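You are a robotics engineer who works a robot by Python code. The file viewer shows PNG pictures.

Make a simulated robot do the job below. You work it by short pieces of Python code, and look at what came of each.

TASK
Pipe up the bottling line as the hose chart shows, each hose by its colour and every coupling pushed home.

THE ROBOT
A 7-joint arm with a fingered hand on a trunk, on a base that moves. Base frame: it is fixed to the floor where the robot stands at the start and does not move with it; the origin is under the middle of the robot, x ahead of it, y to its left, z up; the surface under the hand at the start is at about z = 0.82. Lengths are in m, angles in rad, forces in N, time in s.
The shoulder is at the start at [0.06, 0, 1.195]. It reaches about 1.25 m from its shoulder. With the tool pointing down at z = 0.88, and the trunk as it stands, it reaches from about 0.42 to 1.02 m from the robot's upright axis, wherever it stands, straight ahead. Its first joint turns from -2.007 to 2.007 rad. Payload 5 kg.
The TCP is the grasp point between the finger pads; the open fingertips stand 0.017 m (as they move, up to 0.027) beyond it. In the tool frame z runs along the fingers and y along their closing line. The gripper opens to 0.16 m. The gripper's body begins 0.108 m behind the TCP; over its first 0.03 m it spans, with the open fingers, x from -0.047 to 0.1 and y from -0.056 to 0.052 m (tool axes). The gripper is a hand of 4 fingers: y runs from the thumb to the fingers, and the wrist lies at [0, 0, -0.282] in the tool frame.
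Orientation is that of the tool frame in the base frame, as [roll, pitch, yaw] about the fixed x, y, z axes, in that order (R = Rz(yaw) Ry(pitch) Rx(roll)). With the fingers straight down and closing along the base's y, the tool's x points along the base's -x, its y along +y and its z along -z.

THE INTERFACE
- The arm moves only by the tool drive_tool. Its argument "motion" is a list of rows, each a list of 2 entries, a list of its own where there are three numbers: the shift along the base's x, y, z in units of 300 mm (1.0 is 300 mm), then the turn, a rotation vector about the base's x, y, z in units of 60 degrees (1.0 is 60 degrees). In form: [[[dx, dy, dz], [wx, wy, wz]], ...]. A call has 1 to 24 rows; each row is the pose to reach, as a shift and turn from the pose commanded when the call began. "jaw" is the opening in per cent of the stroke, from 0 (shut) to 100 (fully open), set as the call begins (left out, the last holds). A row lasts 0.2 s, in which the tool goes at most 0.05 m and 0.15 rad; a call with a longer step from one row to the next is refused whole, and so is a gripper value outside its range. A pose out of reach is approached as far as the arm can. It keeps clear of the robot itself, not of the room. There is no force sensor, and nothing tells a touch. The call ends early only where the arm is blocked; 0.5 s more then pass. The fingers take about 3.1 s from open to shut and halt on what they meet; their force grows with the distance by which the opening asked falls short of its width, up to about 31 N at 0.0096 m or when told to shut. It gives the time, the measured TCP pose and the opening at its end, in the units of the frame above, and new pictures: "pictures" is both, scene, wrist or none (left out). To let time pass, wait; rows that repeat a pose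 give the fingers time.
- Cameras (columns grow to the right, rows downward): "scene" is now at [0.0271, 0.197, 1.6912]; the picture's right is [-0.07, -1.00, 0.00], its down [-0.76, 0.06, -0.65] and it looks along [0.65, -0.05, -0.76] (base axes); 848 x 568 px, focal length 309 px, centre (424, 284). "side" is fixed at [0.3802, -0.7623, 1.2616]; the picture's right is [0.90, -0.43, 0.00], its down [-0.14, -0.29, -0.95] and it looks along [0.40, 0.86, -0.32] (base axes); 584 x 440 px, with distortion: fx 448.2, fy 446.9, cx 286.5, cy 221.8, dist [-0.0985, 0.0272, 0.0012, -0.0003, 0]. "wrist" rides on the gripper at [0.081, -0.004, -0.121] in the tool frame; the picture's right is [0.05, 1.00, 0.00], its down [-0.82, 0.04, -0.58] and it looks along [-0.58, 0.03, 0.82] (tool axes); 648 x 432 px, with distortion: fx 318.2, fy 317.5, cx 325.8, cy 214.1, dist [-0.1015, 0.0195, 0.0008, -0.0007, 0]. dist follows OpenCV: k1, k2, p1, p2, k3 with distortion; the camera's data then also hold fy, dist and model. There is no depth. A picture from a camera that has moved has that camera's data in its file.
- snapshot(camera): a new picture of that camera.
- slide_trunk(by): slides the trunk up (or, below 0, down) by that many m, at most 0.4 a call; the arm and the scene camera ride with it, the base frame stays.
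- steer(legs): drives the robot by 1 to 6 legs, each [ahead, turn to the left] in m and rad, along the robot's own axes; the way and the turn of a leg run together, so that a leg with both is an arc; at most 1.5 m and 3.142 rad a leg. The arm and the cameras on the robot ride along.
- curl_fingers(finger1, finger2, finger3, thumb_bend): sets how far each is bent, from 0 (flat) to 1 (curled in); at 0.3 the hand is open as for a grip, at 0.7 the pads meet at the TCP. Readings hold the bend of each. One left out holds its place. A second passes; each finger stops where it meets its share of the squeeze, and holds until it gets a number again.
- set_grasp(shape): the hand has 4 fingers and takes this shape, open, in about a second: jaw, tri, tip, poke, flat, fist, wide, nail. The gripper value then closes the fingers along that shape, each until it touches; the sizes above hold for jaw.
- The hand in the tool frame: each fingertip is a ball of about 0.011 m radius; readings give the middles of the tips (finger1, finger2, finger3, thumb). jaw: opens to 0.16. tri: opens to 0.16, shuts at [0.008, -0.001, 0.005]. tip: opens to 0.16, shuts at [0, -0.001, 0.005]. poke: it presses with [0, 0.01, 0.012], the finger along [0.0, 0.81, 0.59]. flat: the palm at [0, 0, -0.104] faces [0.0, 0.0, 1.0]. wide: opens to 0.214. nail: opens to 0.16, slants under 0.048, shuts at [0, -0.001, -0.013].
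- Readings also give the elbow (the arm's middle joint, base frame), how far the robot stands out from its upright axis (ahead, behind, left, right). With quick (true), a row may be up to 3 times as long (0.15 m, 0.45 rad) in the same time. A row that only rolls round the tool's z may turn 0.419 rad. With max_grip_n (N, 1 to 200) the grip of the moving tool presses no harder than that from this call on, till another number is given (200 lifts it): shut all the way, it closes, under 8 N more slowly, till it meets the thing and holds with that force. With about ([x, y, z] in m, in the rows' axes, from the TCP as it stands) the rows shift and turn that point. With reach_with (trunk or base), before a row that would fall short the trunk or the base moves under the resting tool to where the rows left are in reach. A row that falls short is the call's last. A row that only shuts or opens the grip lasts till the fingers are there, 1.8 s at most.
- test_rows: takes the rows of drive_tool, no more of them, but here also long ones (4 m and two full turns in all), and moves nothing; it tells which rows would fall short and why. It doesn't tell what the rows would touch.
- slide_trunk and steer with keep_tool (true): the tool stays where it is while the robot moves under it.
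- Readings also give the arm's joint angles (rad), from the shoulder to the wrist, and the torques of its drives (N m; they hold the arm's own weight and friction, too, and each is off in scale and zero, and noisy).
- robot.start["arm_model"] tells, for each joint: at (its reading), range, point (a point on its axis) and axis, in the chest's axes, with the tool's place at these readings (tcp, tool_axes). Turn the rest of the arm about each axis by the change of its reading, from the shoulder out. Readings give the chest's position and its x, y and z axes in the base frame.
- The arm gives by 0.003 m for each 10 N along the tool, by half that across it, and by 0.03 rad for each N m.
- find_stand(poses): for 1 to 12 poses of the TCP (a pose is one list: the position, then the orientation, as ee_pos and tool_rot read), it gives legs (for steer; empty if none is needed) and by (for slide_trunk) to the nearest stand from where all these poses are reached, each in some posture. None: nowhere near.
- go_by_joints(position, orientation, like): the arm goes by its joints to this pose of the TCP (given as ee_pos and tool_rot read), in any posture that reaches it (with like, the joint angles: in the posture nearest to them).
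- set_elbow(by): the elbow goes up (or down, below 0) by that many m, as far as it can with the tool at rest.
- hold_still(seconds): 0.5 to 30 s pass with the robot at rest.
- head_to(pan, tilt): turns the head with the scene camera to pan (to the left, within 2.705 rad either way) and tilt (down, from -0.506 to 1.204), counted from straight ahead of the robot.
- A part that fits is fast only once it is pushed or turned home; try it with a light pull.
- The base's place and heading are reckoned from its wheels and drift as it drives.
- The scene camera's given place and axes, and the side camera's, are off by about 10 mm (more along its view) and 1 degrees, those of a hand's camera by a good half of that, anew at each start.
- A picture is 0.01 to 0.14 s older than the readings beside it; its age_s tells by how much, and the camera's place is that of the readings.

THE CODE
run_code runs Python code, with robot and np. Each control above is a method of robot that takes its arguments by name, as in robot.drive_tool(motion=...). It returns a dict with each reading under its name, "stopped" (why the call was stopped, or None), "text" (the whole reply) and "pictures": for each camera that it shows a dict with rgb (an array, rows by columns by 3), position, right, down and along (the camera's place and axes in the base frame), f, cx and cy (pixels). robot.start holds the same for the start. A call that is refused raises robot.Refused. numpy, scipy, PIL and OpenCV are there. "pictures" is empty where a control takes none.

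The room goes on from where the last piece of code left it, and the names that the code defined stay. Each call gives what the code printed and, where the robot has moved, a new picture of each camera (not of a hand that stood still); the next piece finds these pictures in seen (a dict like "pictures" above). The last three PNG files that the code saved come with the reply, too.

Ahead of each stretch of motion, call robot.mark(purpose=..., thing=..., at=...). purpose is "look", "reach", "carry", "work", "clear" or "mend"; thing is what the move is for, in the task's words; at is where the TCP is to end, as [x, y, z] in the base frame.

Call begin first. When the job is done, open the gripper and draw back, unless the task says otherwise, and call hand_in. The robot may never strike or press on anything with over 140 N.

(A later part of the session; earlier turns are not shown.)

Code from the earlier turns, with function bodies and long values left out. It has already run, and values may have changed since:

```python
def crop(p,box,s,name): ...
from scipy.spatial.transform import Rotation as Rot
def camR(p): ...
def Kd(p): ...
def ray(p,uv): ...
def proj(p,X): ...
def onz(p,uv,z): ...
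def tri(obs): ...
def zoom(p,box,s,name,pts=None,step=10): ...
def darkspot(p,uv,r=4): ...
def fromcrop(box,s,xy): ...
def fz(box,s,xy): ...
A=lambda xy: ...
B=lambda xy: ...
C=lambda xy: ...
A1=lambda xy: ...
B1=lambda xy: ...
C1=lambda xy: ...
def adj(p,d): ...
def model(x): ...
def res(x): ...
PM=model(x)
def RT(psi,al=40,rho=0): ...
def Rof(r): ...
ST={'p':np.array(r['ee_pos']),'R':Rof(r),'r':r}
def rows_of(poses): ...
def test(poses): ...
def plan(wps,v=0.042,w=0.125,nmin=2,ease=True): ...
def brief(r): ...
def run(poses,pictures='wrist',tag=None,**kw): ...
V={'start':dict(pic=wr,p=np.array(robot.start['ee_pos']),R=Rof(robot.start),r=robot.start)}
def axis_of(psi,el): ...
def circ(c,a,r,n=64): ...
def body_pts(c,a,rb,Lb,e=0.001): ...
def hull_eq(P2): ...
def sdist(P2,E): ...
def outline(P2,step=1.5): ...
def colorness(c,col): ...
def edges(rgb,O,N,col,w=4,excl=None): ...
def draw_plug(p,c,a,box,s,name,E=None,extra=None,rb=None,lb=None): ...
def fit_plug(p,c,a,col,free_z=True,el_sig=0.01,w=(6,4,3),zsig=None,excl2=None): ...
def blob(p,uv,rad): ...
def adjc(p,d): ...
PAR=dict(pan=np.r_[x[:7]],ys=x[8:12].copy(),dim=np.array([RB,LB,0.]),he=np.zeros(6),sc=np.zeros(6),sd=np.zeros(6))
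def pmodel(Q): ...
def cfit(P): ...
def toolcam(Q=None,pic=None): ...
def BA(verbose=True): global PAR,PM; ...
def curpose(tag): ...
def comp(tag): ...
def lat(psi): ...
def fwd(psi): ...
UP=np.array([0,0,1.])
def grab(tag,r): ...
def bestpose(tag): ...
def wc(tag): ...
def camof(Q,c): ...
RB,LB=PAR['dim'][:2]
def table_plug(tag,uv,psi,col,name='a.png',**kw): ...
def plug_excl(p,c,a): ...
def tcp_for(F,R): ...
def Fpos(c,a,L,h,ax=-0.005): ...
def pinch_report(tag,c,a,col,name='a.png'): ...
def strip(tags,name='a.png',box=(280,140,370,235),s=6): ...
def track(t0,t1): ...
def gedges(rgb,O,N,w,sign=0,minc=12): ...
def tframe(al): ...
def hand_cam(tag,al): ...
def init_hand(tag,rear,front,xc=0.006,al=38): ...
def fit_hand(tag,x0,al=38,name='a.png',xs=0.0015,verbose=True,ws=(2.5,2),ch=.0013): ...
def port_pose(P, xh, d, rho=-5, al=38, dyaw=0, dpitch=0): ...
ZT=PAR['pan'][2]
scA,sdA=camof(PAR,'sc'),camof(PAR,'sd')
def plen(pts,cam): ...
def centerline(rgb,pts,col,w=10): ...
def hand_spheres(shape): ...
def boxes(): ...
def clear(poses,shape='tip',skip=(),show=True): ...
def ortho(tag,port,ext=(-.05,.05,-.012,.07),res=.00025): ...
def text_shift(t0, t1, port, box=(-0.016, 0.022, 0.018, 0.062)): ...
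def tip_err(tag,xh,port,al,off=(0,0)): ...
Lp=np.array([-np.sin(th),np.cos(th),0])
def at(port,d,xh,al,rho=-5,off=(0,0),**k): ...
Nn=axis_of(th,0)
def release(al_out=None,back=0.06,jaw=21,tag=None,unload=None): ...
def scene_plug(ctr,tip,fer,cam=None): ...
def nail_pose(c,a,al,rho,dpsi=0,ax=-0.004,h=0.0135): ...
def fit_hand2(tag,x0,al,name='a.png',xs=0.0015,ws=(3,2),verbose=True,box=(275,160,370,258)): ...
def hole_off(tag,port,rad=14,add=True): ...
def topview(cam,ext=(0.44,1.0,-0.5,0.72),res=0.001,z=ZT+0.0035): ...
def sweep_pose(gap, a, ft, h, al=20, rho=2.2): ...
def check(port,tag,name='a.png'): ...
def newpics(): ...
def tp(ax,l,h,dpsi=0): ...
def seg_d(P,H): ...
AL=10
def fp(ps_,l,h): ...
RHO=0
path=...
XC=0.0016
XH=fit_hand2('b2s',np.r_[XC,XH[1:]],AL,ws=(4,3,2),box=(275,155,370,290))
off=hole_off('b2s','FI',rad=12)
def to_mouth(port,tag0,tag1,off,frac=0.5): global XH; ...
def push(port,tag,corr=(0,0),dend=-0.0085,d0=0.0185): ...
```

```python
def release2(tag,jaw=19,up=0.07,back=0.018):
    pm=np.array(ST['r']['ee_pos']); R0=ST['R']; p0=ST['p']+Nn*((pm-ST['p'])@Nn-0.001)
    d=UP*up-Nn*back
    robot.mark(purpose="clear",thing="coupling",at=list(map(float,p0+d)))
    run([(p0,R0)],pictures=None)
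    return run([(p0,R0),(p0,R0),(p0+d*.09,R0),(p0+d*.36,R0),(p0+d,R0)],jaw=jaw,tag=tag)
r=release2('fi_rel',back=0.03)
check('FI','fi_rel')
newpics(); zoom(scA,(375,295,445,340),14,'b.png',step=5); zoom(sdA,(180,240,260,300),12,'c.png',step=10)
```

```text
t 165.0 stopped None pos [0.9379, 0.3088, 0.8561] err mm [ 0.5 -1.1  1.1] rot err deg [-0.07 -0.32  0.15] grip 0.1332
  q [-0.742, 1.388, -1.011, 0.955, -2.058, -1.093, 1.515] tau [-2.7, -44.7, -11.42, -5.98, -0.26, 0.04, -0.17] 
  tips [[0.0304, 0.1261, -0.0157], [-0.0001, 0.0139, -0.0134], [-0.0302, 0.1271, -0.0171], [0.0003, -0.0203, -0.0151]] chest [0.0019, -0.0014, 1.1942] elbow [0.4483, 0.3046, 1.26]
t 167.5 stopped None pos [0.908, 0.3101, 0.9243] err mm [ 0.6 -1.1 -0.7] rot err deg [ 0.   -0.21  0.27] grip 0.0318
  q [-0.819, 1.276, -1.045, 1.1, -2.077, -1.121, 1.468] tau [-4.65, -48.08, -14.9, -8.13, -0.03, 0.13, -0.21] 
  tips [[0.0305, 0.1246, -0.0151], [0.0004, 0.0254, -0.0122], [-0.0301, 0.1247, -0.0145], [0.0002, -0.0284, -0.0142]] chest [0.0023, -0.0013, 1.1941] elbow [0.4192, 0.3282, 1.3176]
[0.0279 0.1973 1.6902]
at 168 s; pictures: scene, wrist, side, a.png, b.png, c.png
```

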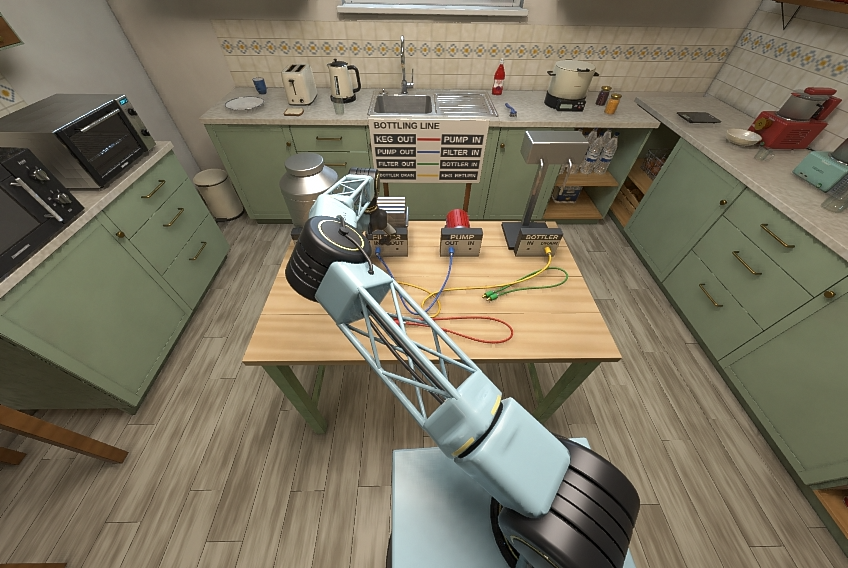

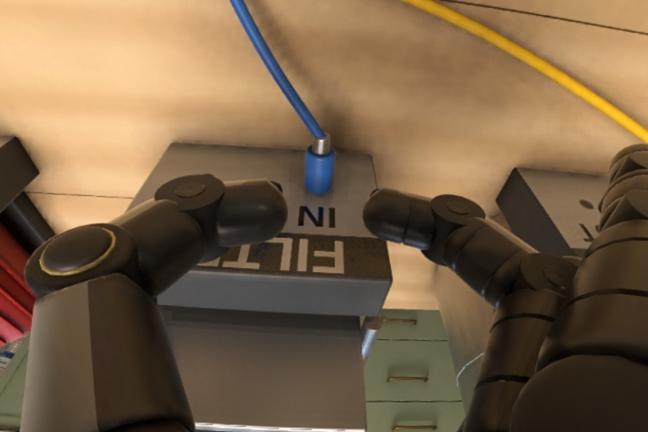

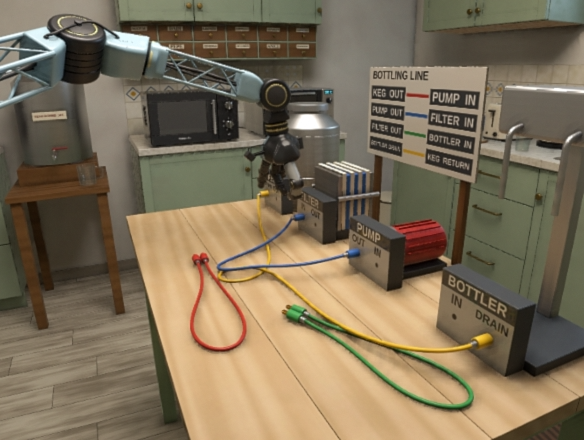

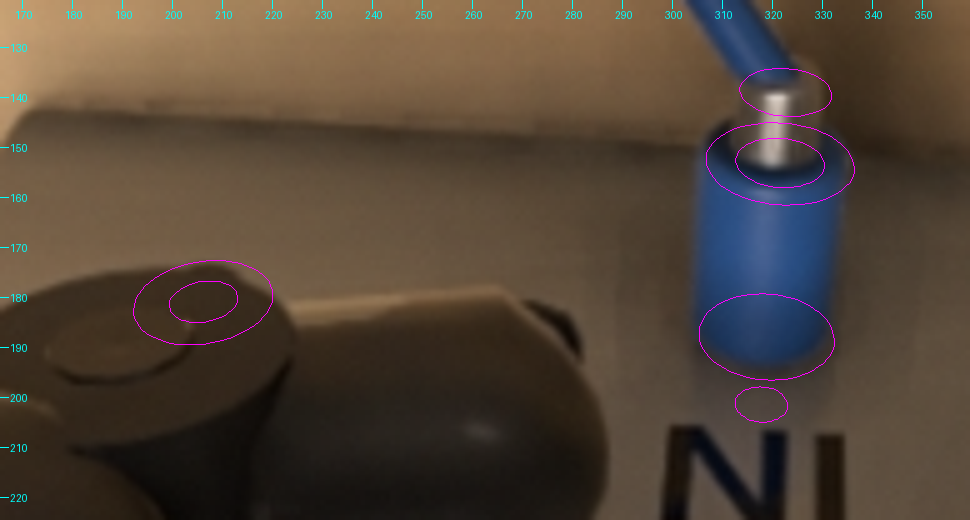

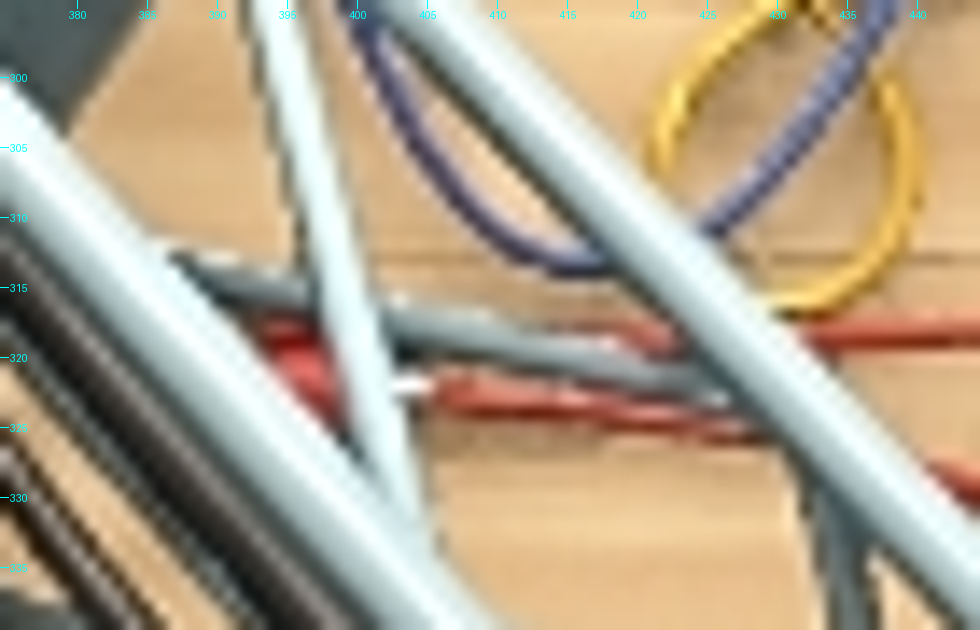

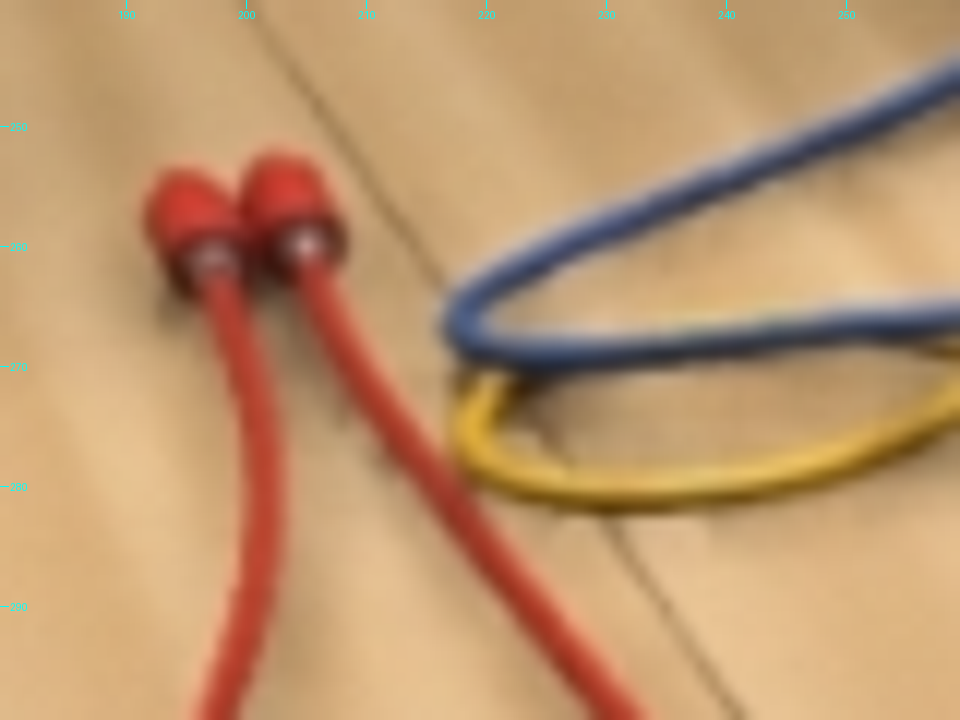

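```python
def seat(port,tag0,tag,off,box=(-.016,.022,.018,.040),name='a.png'):
    sh,mx=text_shift(tag0,tag,port,box); o=off+sh; print('shift',sh*1e3,round(mx,2))
    cp=wc(tag); c=PM[port]+o[0]*Lp+o[1]*UP-Nn*LB/2; u,v=proj(cp,c).astype(int)
    draw_plug(cp,c,Nn,(u-50,v-45,u+50,v+45),9,name)
    print('1 mm out = px',np.round(proj(cp,c-Nn*.001)-proj(cp,c),2))
seat('FI','b2s','fi_rel',off)
r1,_=scene_plug((203.8,257.2),(202,253),(205,260),sdA); r2,_=scene_plug((195.8,258.5),(194,254),(197,261),sdA); print(r1,r2,_)
topview(sdA).save('b.png')
```

```text
shift [-0.5 -2.5] 0.95
1 mm out = px [ 0.09 -1.25]
[0.6391 0.2281 0.8305] [0.6194 0.2291 0.8305] 84.07262190984501
at 168 s; pictures: a.png, b.png
```

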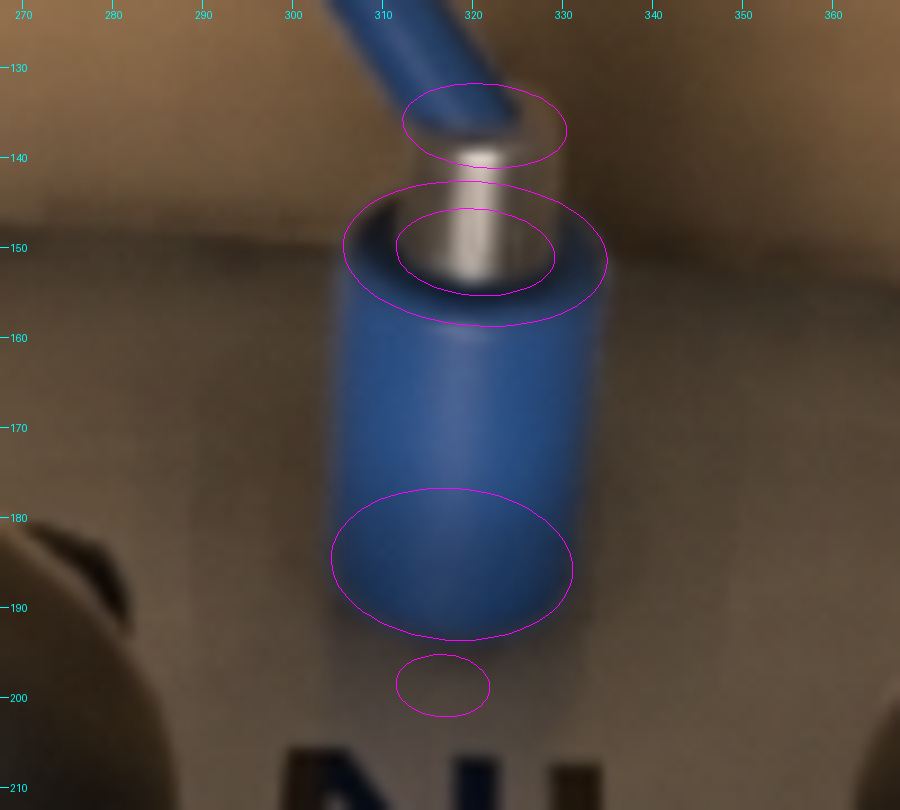

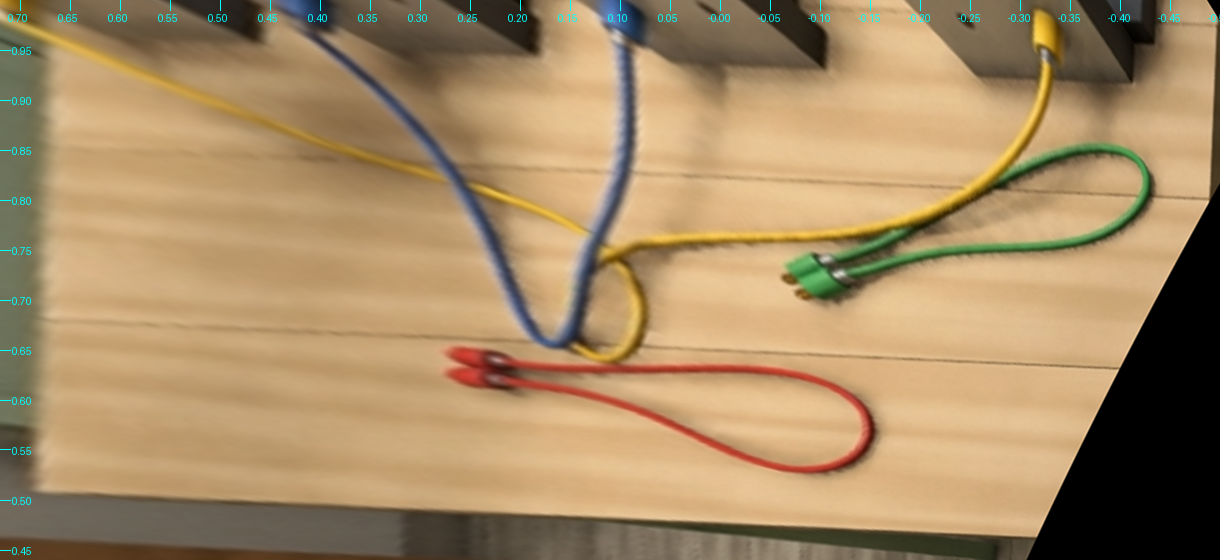

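```python
for al in (15,20,25):
    xh=np.array([-0.0135*np.sin(np.radians(al))+0.0055,-0.002,0.0137*np.cos(np.radians(al))-0.004,0,0])
    for rho in (30,34,38,42):
        S=hand_spheres('nail'); p,R=at('PI',0,xh,al,rho); X=S[:,:3]@R.T+p
        Rz=Rot.from_euler('z',PAR['pan'][1]).as_matrix(); Y=X@Rz; lo,hi=boxes()['P']
        q=np.maximum(np.array(lo)-Y,Y-np.array(hi)); d=np.linalg.norm(np.maximum(q,0),axis=1)+np.minimum(q.max(1),0)-S[:,3]
        print(al,rho,'idle',round(d[:20].min()*1e3,1),'thumb/finger',round(d[20:50].min()*1e3,1),'palm',round(d[50:].min()*1e3,1),'table',round((X[:,2]-S[:,3]-ZT).min()*1e3,1))
AL=20; a=85.
TT=(-0.0003,-0.053,0.0045)
p1,R1=sweep_pose((r1+r2)/2+fwd(a)*0.043,a,TT,0.05,al=AL,rho=5)
path=plan([(ST['p']+[-0.06,-0.003,0.012],RT(14,12,1)),((0.70,0.285,0.925),RT(58,17,3)),(p1,R1)],v=0.045,w=0.13)
print(p1,len(path)); clear(path,'nail'); print(robot.test_rows(motion=rows_of(path))['text'])
```

```text
15 30 idle -8.1 thumb/finger 4.8 palm 22.7 table 7.0
15 34 idle -1.1 thumb/finger 4.7 palm 23.4 table 3.9
15 38 idle 5.6 thumb/finger 4.5 palm 24.6 table 0.9
15 42 idle 11.8 thumb/finger 4.5 palm 24.8 table -2.0
20 30 idle -6.0 thumb/finger 4.9 palm 27.9 table 7.0
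20 34 idle 0.9 thumb/finger 4.8 palm 28.5 table 3.9
20 38 idle 7.5 thumb/finger 4.6 palm 29.6 table 0.9
20 42 idle 13.1 thumb/finger 4.5 palm 29.7 table -2.0
25 30 idle -4.0 thumb/finger 4.9 palm 34.0 table 7.0
25 34 idle 2.9 thumb/finger 4.8 palm 34.5 table 3.9
25 38 idle 9.3 thumb/finger 4.6 palm 35.4 table 0.9
25 42 idle 14.5 thumb/finger 4.6 palm 35.5 table -2.0
[0.5806 0.2742 0.8801] 14
clear: {}
every row is in reach
fingertips at the last pose, as now bent (base frame): [[0.454, 0.252, 0.895], [0.555, 0.272, 0.894], [0.46, 0.308, 0.915], [0.609, 0.267, 0.891]]
at 168 s; pictures: scene, wrist, side
```

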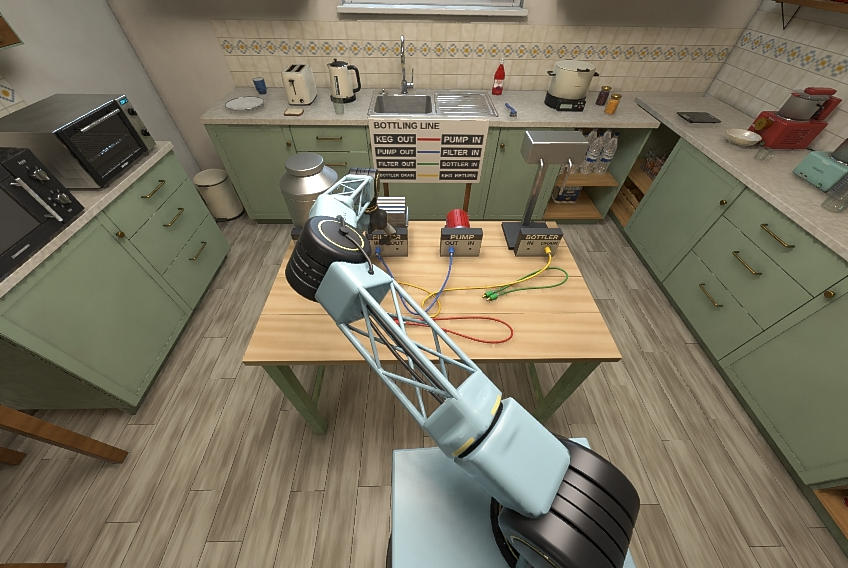

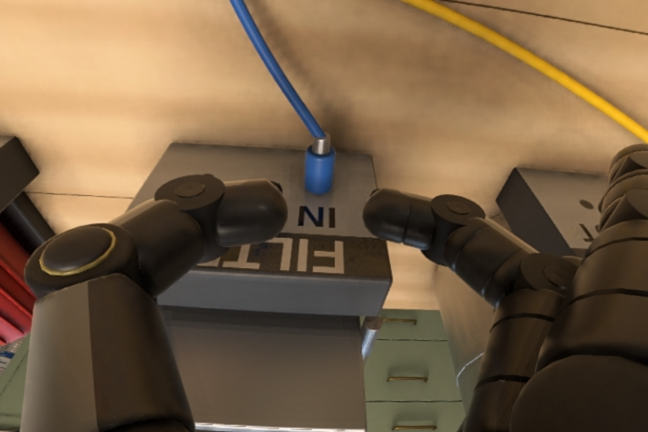

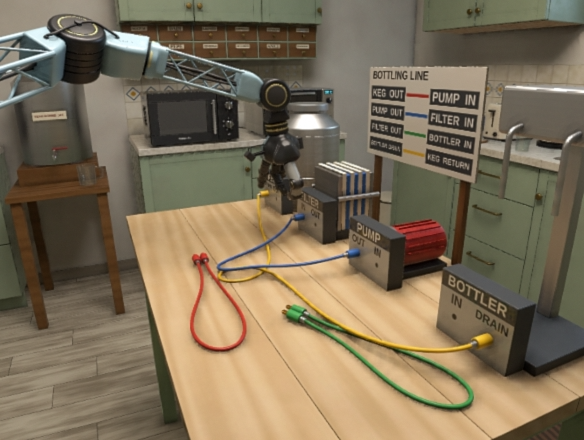

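```python
p1,R1=sweep_pose((r1+r2)/2+fwd(a)*0.043,a,TT,0.04,al=AL,rho=5)
path=plan([(ST['p']+[-0.06,-0.003,0.012],RT(14,12,1)),((0.70,0.285,0.92),RT(58,17,3)),(p1,R1)],v=0.045,w=0.13)
robot.mark(purpose="reach",thing="red hose coupling",at=list(map(float,p1)))
r=run(path,jaw=55,tag='r1pre')
cp=wc('r1pre'); print(proj(cp,r1),proj(cp,r2))
zoom(cp,(130,0,330,170),5,'c.png')
```

```text
t 170.8 stopped None pos [0.5793, 0.2741, 0.8707] err mm [-1.3 -0.1  0.6] rot err deg [ 0.1  -0.3  -0.12] grip 0.087
  q [-0.773, 0.789, -0.555, 2.073, -1.845, -0.766, -0.677] tau [-4.27, -32.0, -5.81, -6.62, 0.18, -0.85, -0.2] 
  tips [[0.0305, 0.1246, -0.0151], [0.0005, 0.054, 0.0066], [-0.0301, 0.1247, -0.0145], [-0.0003, -0.0569, 0.004]] chest [0.0016, -0.0015, 1.1942] elbow [0.3472, 0.2475, 1.5192]
[169.5684  63.5676] [216.4353  60.9231]
at 171 s; pictures: scene, wrist, side, c.png
```

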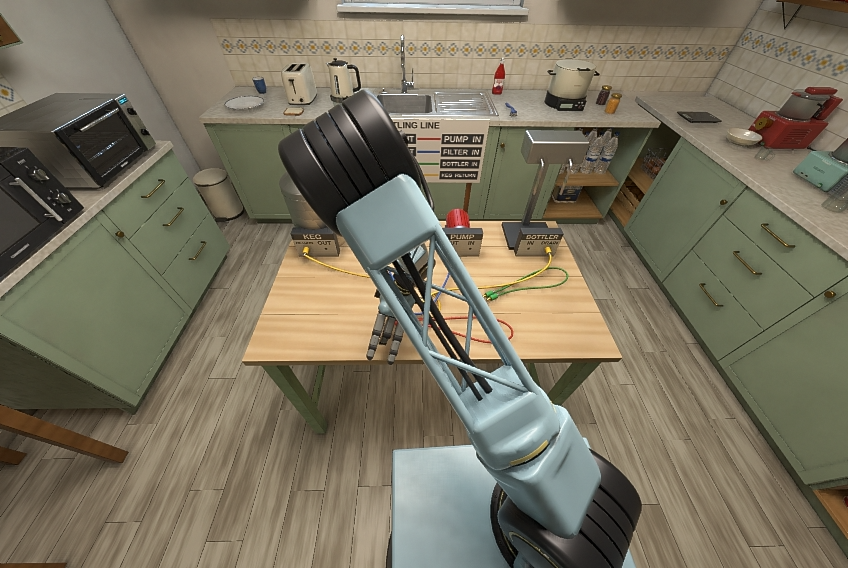

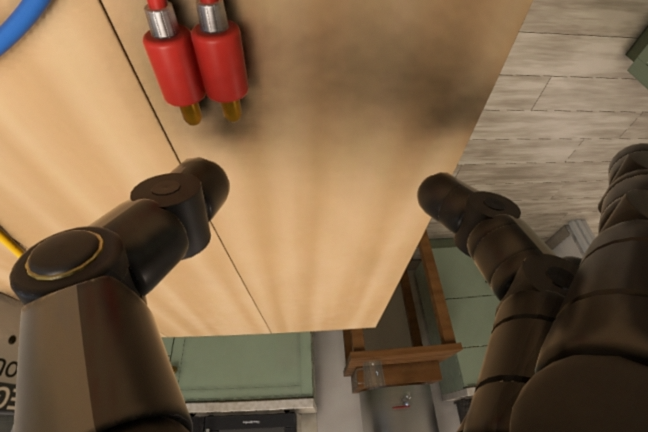

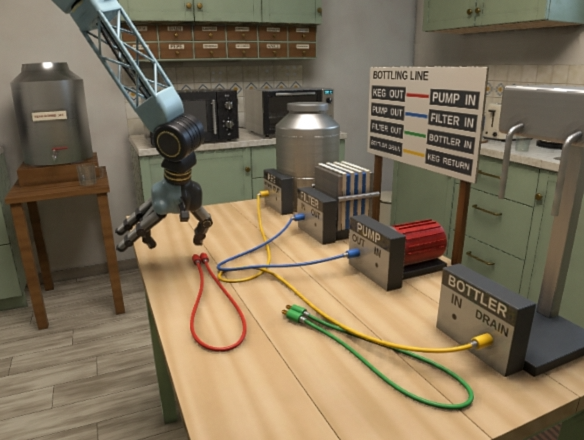

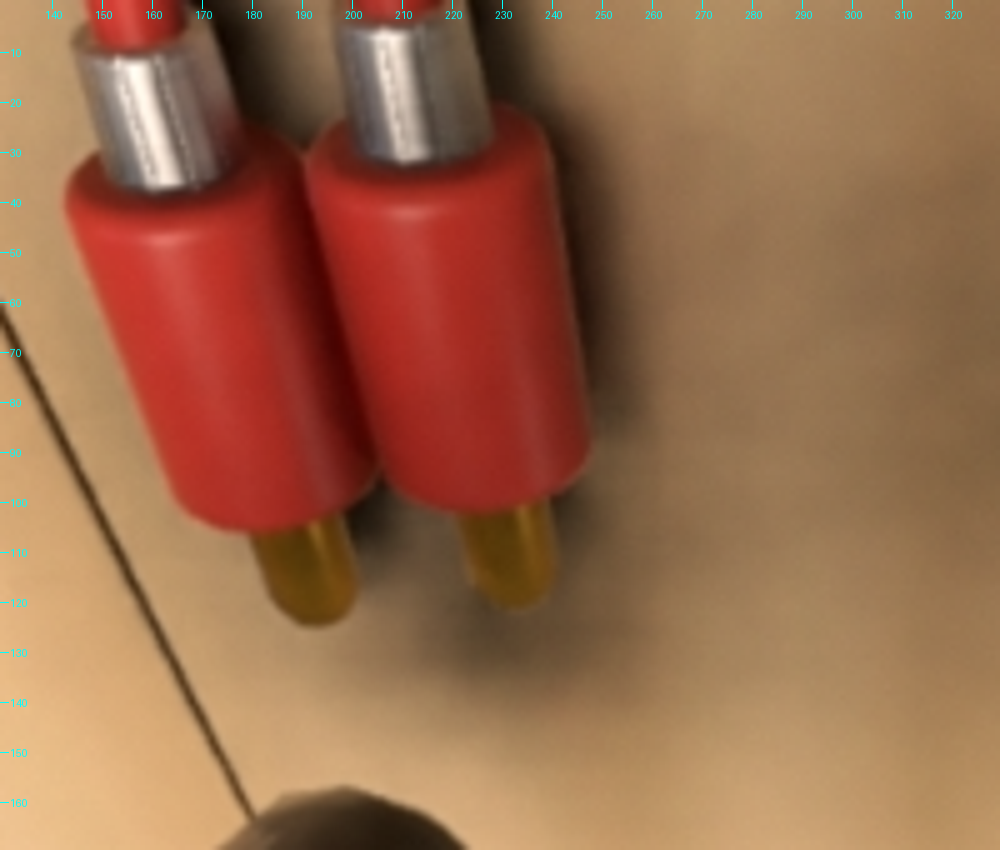

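```python
inner=lambda o: abs(o[0]-(191+(o[1]-33)*14/60))<9
r1,a1=table_plug('r1pre',(173,65),85,'r','a.png',excl2=inner)
r2,a2=table_plug('r1pre',(220,62),85,'r','b.png',excl2=inner)
a=(a1+a2)/2; B=np.stack([fwd(a),lat(a)],1)
t1=onz(cp,(192.5,117),ZT+RB); t2=onz(cp,(231.5,113.5),ZT+RB)
print('r1',(r1-r2)@B*1e3,'t1',(t1-r2)@B*1e3,'t2',(t2-r2)@B*1e3)
for uv in [(45,3),(25,22),(3,42)]: print('blue',(onz(cp,uv,ZT+.008)-r1)@B*1e3)
```

```text
[0.6369 0.2297 0.8305] [84.2906 -0.1673] 72 0.13
[0.6175 0.2295 0.831 ] [84.4844  0.1689] 65 0.21
r1 [  2.0892 -19.2261] t1 [ 28.5798 -19.2691] t2 [26.8309 -0.2344]
blue [-26.2125 -40.9427]
blue [-19.8238 -52.6466]
blue [-12.5301 -66.558 ]
at 171 s; pictures: a.png, b.png
```

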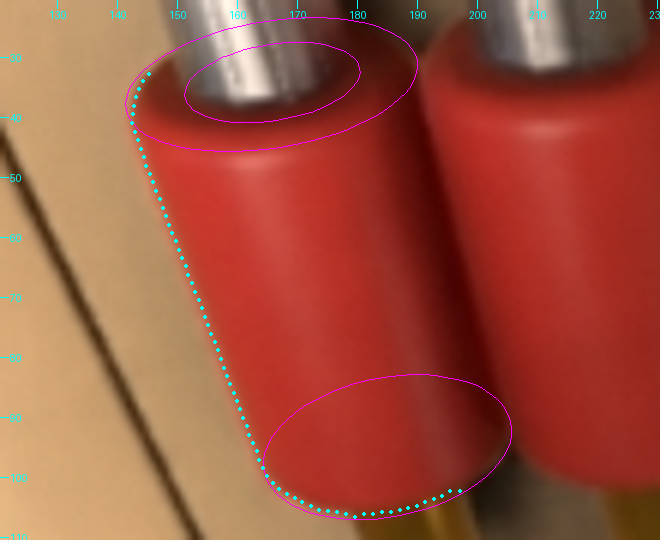

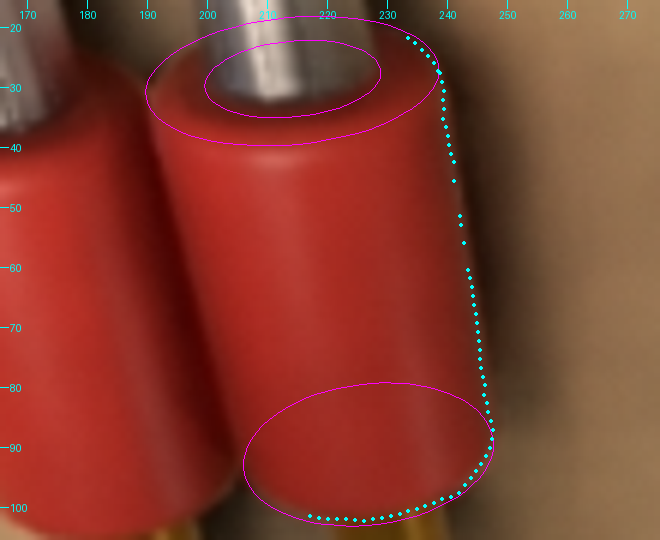

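```python
newpics()
near=centerline(sdA['rgb'],[(198.7,265),(201,273),(201.5,283),(199.5,293),(195.5,306),(192,320),(191,333)],'r',w=3.5)
far=centerline(sdA['rgb'],[(206.3,263.5),(210,271),(217,280),(226,291),(237,305),(244,318),(246,332)],'r',w=3.5)
Hn=np.array([onz(sdA,q,ZT+.0037) for q in near]); Hf=np.array([onz(sdA,q,ZT+.0037) for q in far])
Sn=(Hn-r2)@B; Sf=(Hf-r2)@B
for s in (-.05,-.07,-.09,-.11,-.13,-.15,-.17,-.2):
    ln=np.interp(-s,-Sn[:,0],Sn[:,1]); lf=np.interp(-s,-Sf[:,0],Sf[:,1]); print(s,round(ln*1e3,1),round(lf*1e3,1),round((ln-lf)*1e3,1))
print('side cam r1,r2 in this frame',(np.array([0.6391,0.2281,0])-r2)@B*1e3,(np.array([0.6194,0.2291,0])-r2)@B*1e3)
zoom(sdA,(180,245,260,340),10,'c.png',pts=np.vstack([near[::2],far[::2]]))
```

```text
[0.0269 0.197  1.6904]
-0.05 -1.8 -20.7 18.8
-0.07 -0.7 -21.1 20.4
-0.09 1.3 -22.6 24.0
-0.11 4.1 -24.3 28.5
-0.13 8.1 -26.7 34.7
-0.15 12.8 -28.1 40.9
-0.17 18.7 -30.3 48.9
-0.2 29.0 -33.5 62.5
side cam r1,r2 in this frame [  0.7114 -21.6209] [-0.22   -1.9176]
at 171 s; pictures: c.png
```

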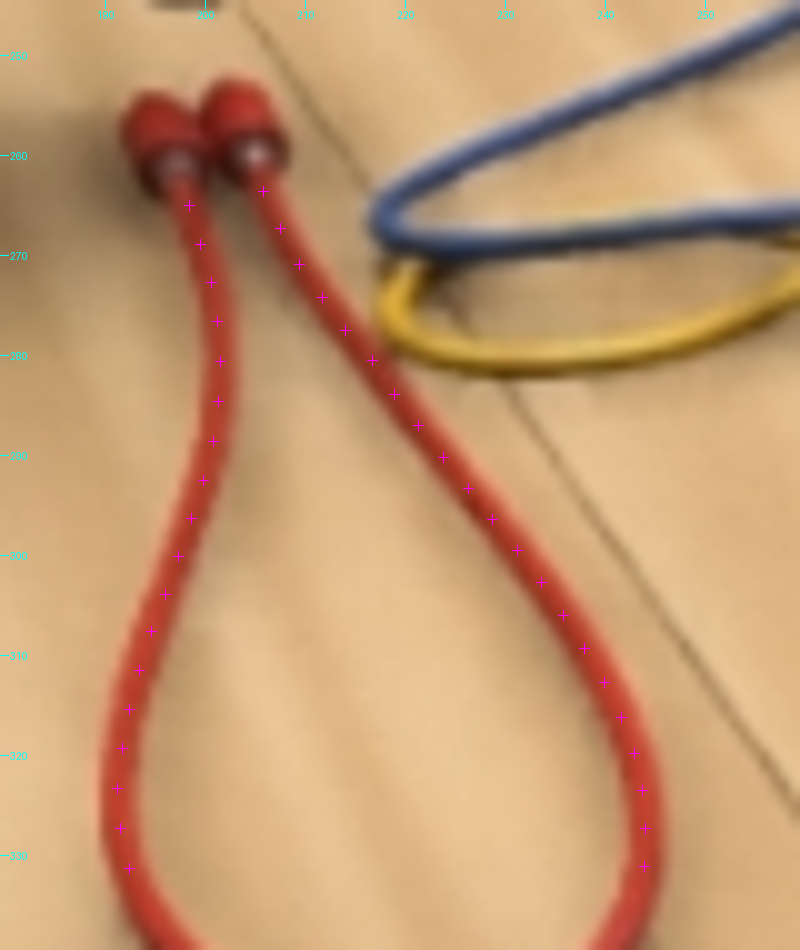

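```python
TT=(-0.0003,-0.0569,0.004)
def tq(s,l,h): return sweep_pose(r2+fwd(a)*s*1e-3+lat(a)*l*1e-3,a,TT,h*1e-3,al=AL,rho=5)
rows=[tq(25,-9,42),tq(-15,-8,43),tq(-60,-8,42),tq(-98,-7.5,37),tq(-114,-7.5,26),tq(-116,-7.5,17),tq(-114,-7,14),tq(-102,-3,13.8),tq(-80,1,13.8),tq(-55,5,13.8),tq(-32,9,14),tq(-17,15,14),tq(-8,24,14),tq(-5,32,14),tq(-4.5,35,14)]
print(robot.test_rows(motion=rows_of(rows))['text'])
robot.mark(purpose="reach",thing="red hose coupling",at=list(map(float,rows[-1][0])))
r=run(rows,tag='r2sw')
```

```text
every row is in reach
fingertips at the last pose, as now bent (base frame): [[0.399, 0.211, 0.859], [0.472, 0.239, 0.843], [0.406, 0.267, 0.879], [0.582, 0.228, 0.835]]
t 174.0 stopped None pos [0.5258, 0.2306, 0.8446] err mm [-0.2 -1.7  0.7] rot err deg [-0.08 -0.28 -0.02] grip 0.0865
  q [-0.712, 0.78, -0.506, 2.222, -1.7, -0.703, -0.902] tau [-4.45, -30.46, -4.56, -4.5, 0.17, -0.83, -0.19] 
  tips [[0.0305, 0.1246, -0.0151], [0.0005, 0.054, 0.0066], [-0.0301, 0.1247, -0.0145], [-0.0003, -0.0569, 0.004]] chest [0.0012, 0.0002, 1.195] elbow [0.3613, 0.2295, 1.5212]
at 174 s; pictures: scene, wrist, side
```

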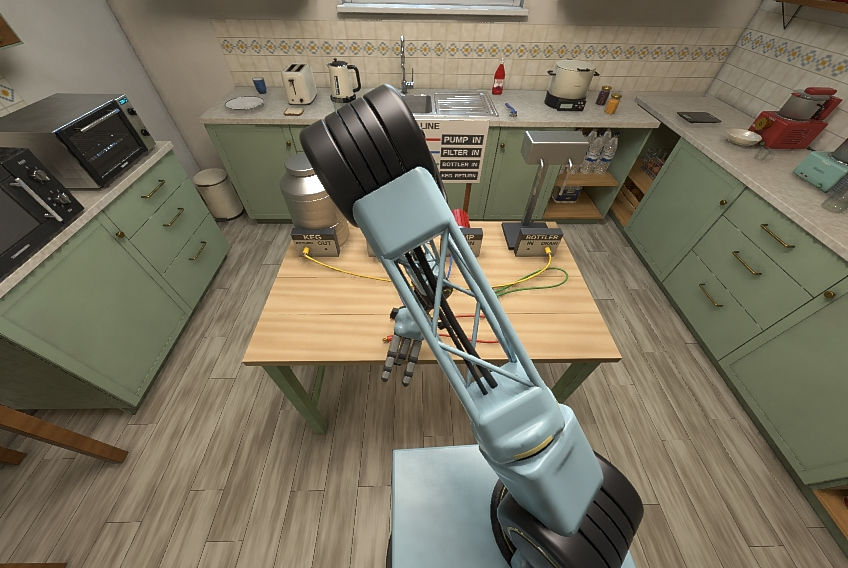

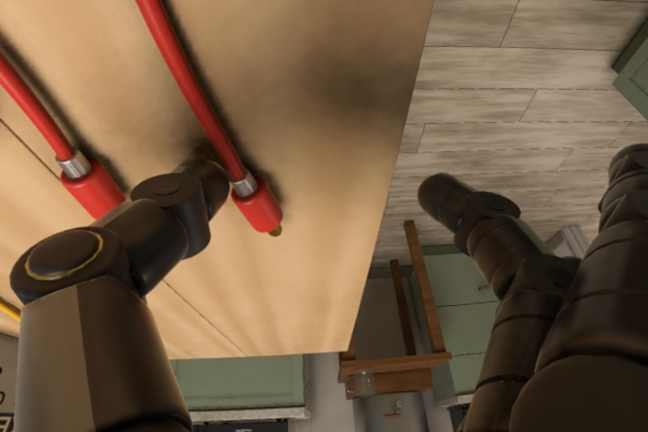

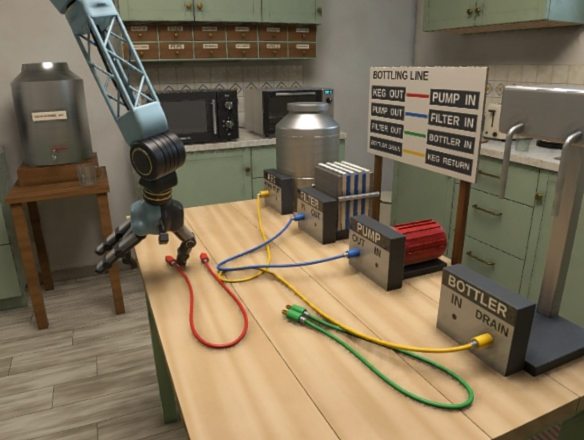

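```python
cp=wc('r2sw')
r2n,a2=table_plug('r2sw',(257,206),92,'r','a.png')
r1n,a1=table_plug('r2sw',(95,190),85,'r','b.png',excl2=lambda o:(o[0]-124)*0.55+(o[1]-198)*0.83>-2)
print('r1 moved',(r1n-r1)@B*1e3,'r2 in r1 frame',(r2n-r1n)@B*1e3)
```

```text
[0.5616 0.2521 0.8299] [99.5766  0.423 ] 77 0.28
[0.6363 0.2276 0.8314] [84.4365  0.1004] 69 0.33
r1 moved [-2.1153  0.3011] r2 in r1 frame [17.0743 76.8094]
at 174 s; pictures: a.png, b.png
```

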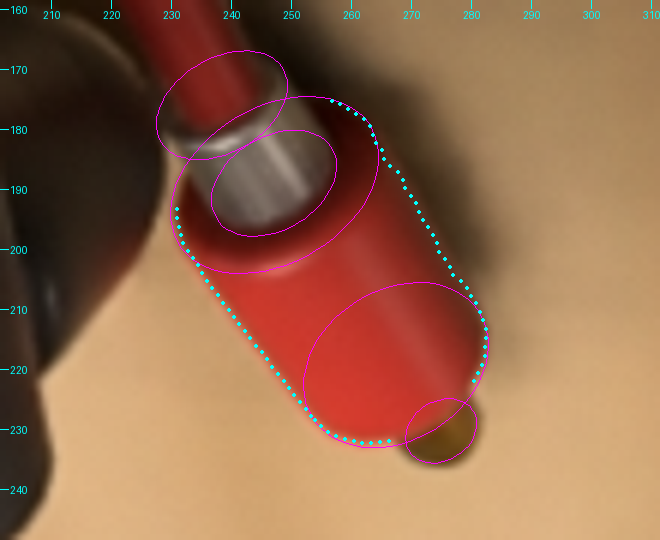

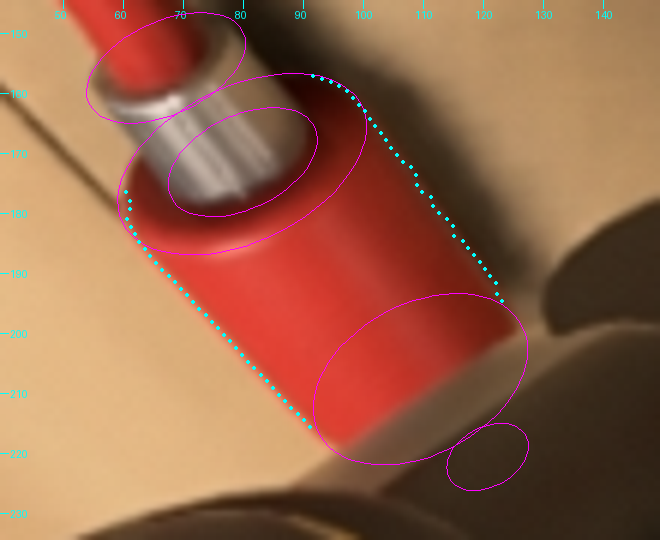

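```python
r2=r2n; r1=(r1+r1n)/2; r1[2]=ZT+RB
pg,Rg=nail_pose(r1,a1,AL,2.2,dpsi=1.5,ax=-0.0055,h=0.0118); pp=pg+UP*0.024
robot.mark(purpose="reach",thing="red hose coupling",at=list(map(float,pg)))
p0=ST['p']
path=plan([(p0+UP*0.022-lat(a)*0.008,ST['R']),((p0+pp)/2*[1,1,0]+[0,0,p0[2]+0.026],RT(a,AL,3.5)),(pp+lat(a)*0.012+UP*.012,Rg),(pp,Rg)],v=0.026,w=0.05); print(len(path))
r=run(path,jaw=18,tag='r1pre2')
r1,a1=pinch_report('r1pre2',r1,a1,'r')
```

```text
7
t 176.0 stopped None pos [0.633, 0.2283, 0.8447] err mm [-1.7  0.8 -0.5] rot err deg [-0.15  0.16 -0.02] grip 0.0292
  q [-0.661, 0.873, -0.55, 1.983, -1.834, -0.78, -0.778] tau [-4.44, -36.04, -6.53, -5.7, 0.38, -0.57, -0.11] 
  tips [[0.0292, 0.1236, -0.0133], [-0.0006, 0.0243, -0.0115], [-0.0299, 0.1207, -0.0109], [-0.0003, -0.0291, -0.0141]] chest [0.0003, 0.0004, 1.1955] elbow [0.3926, 0.2315, 1.4888]
[0.638  0.2303 0.8302] [84.1324  0.4293] 84 0.16
[[-38.7 126.7  21.9]
 [ -7.1  28.   26.1]
 [ 17.8 124.7  39.6]
 [ -6.7 -25.4  26.2]] [0.0308 0.0349 0.0484 0.035 ]
at 176 s; pictures: scene, wrist, side, a.png
```

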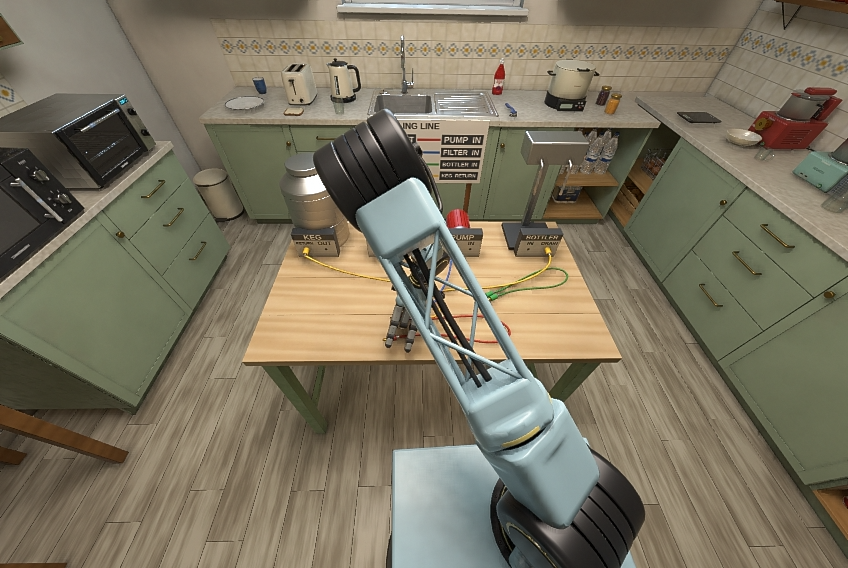

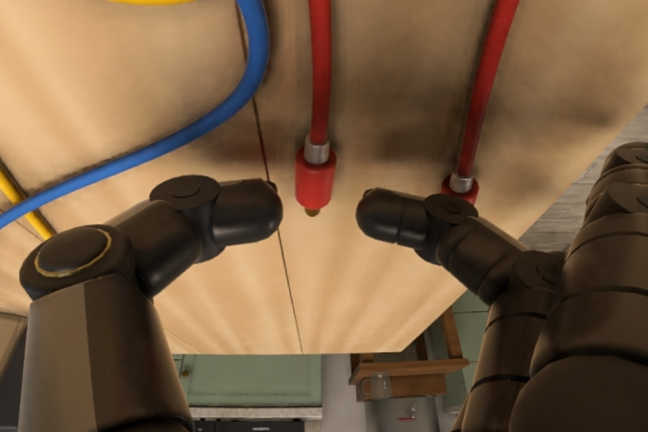

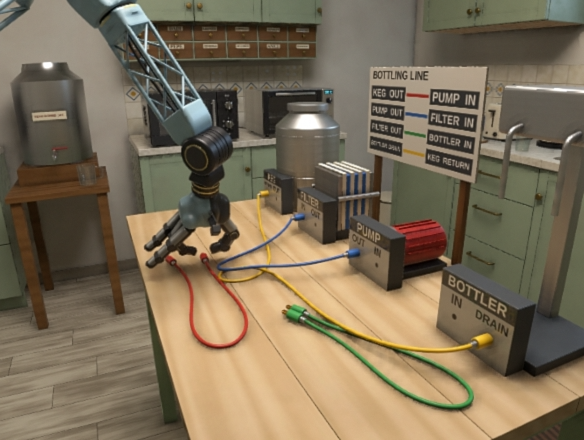

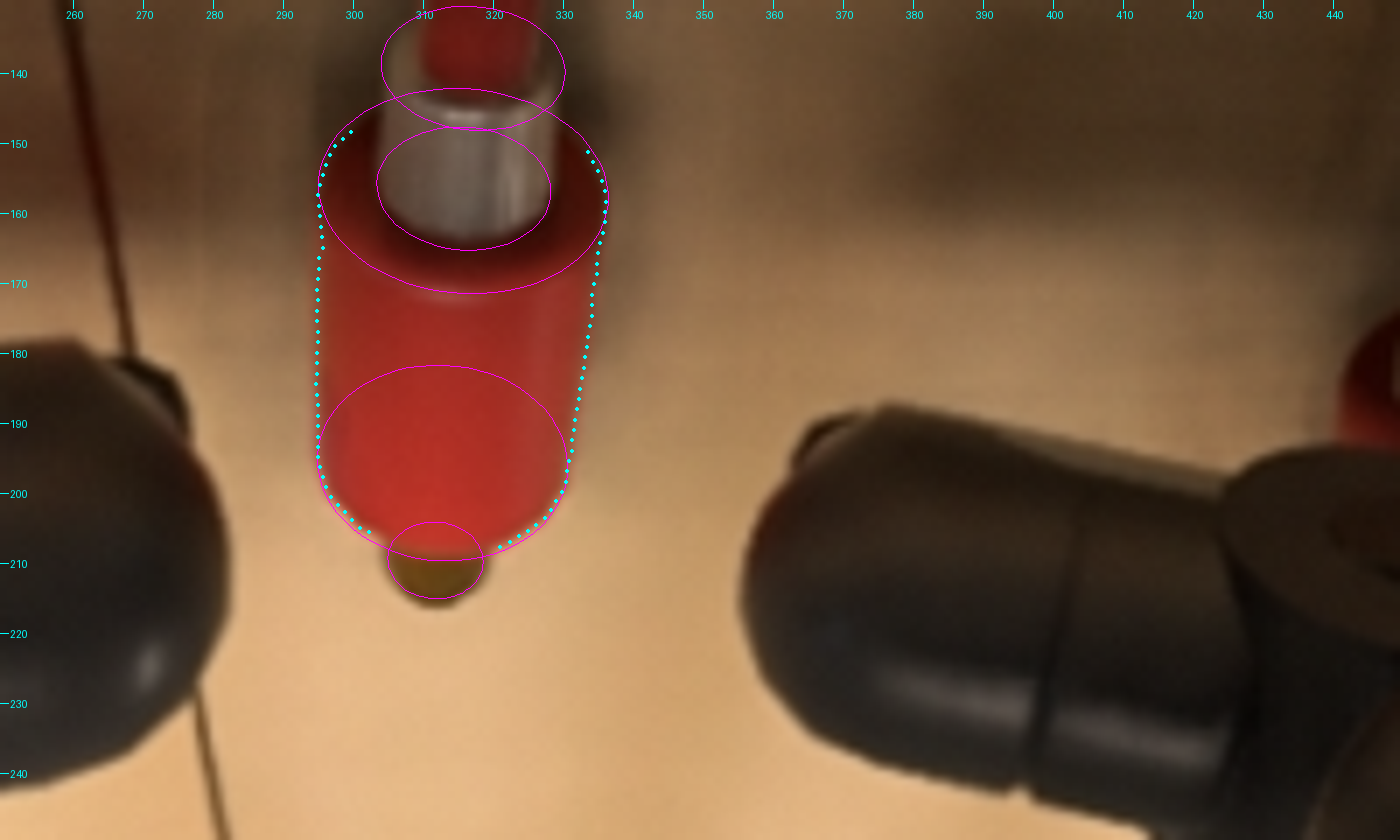

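```python
cp=wc('r1pre2'); B1=np.stack([fwd(a1),lat(a1)],1)
for uv in [(225,110),(185,135),(150,152),(100,172)]: print(np.round((onz(cp,uv,ZT+.005)-r1)@B1*1e3))
pg,Rg=nail_pose(r1,a1,AL,2.4,dpsi=1.5,ax=-0.0055,h=0.0116)
r=run([(pg+UP*h,Rg) for h in (.013,.004,0)],pictures=None)
r=run([(pg,Rg)],jaw=0,tag='r1c')
zoom(V['r1c']['pic'],(250,130,420,270),7,'b.png')
```

```text
[-34. -37.]
[-20. -56.]
[-10. -75.]
[   5. -106.]
t 177.1 stopped None pos [0.6357, 0.2283, 0.8221] err mm [-0.4 -0.8  1. ] rot err deg [-0.09  0.12  0.17] grip 0.0283
  q [-0.648, 0.911, -0.525, 1.965, -1.801, -0.768, -0.803] tau [-5.4, -35.63, -6.64, -5.62, 0.1, -0.7, -0.23] 
  tips [[0.0292, 0.1236, -0.0133], [-0.0006, 0.0243, -0.0115], [-0.0298, 0.1212, -0.0125], [0.0001, -0.0268, -0.0141]] chest [0.0003, 0.0004, 1.1956] elbow [0.4068, 0.2331, 1.4737]
t 178.6 stopped None pos [0.6354, 0.2299, 0.823] err mm [-0.7  0.8  1.9] rot err deg [-0.39  0.58  0.15] grip 0.0112
  q [-0.649, 0.913, -0.529, 1.962, -1.813, -0.775, -0.789] tau [-4.22, -33.98, -6.3, -5.99, 0.35, -0.08, -0.47] 
  tips [[0.0306, 0.1196, -0.0109], [0.0003, 0.0151, -0.0119], [-0.0303, 0.1072, -0.0021], [-0.0006, -0.0194, -0.0154]] chest [0.0002, 0.0004, 1.1955] elbow [0.4068, 0.2331, 1.4737]
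at 179 s; pictures: scene, wrist, side, b.png
```

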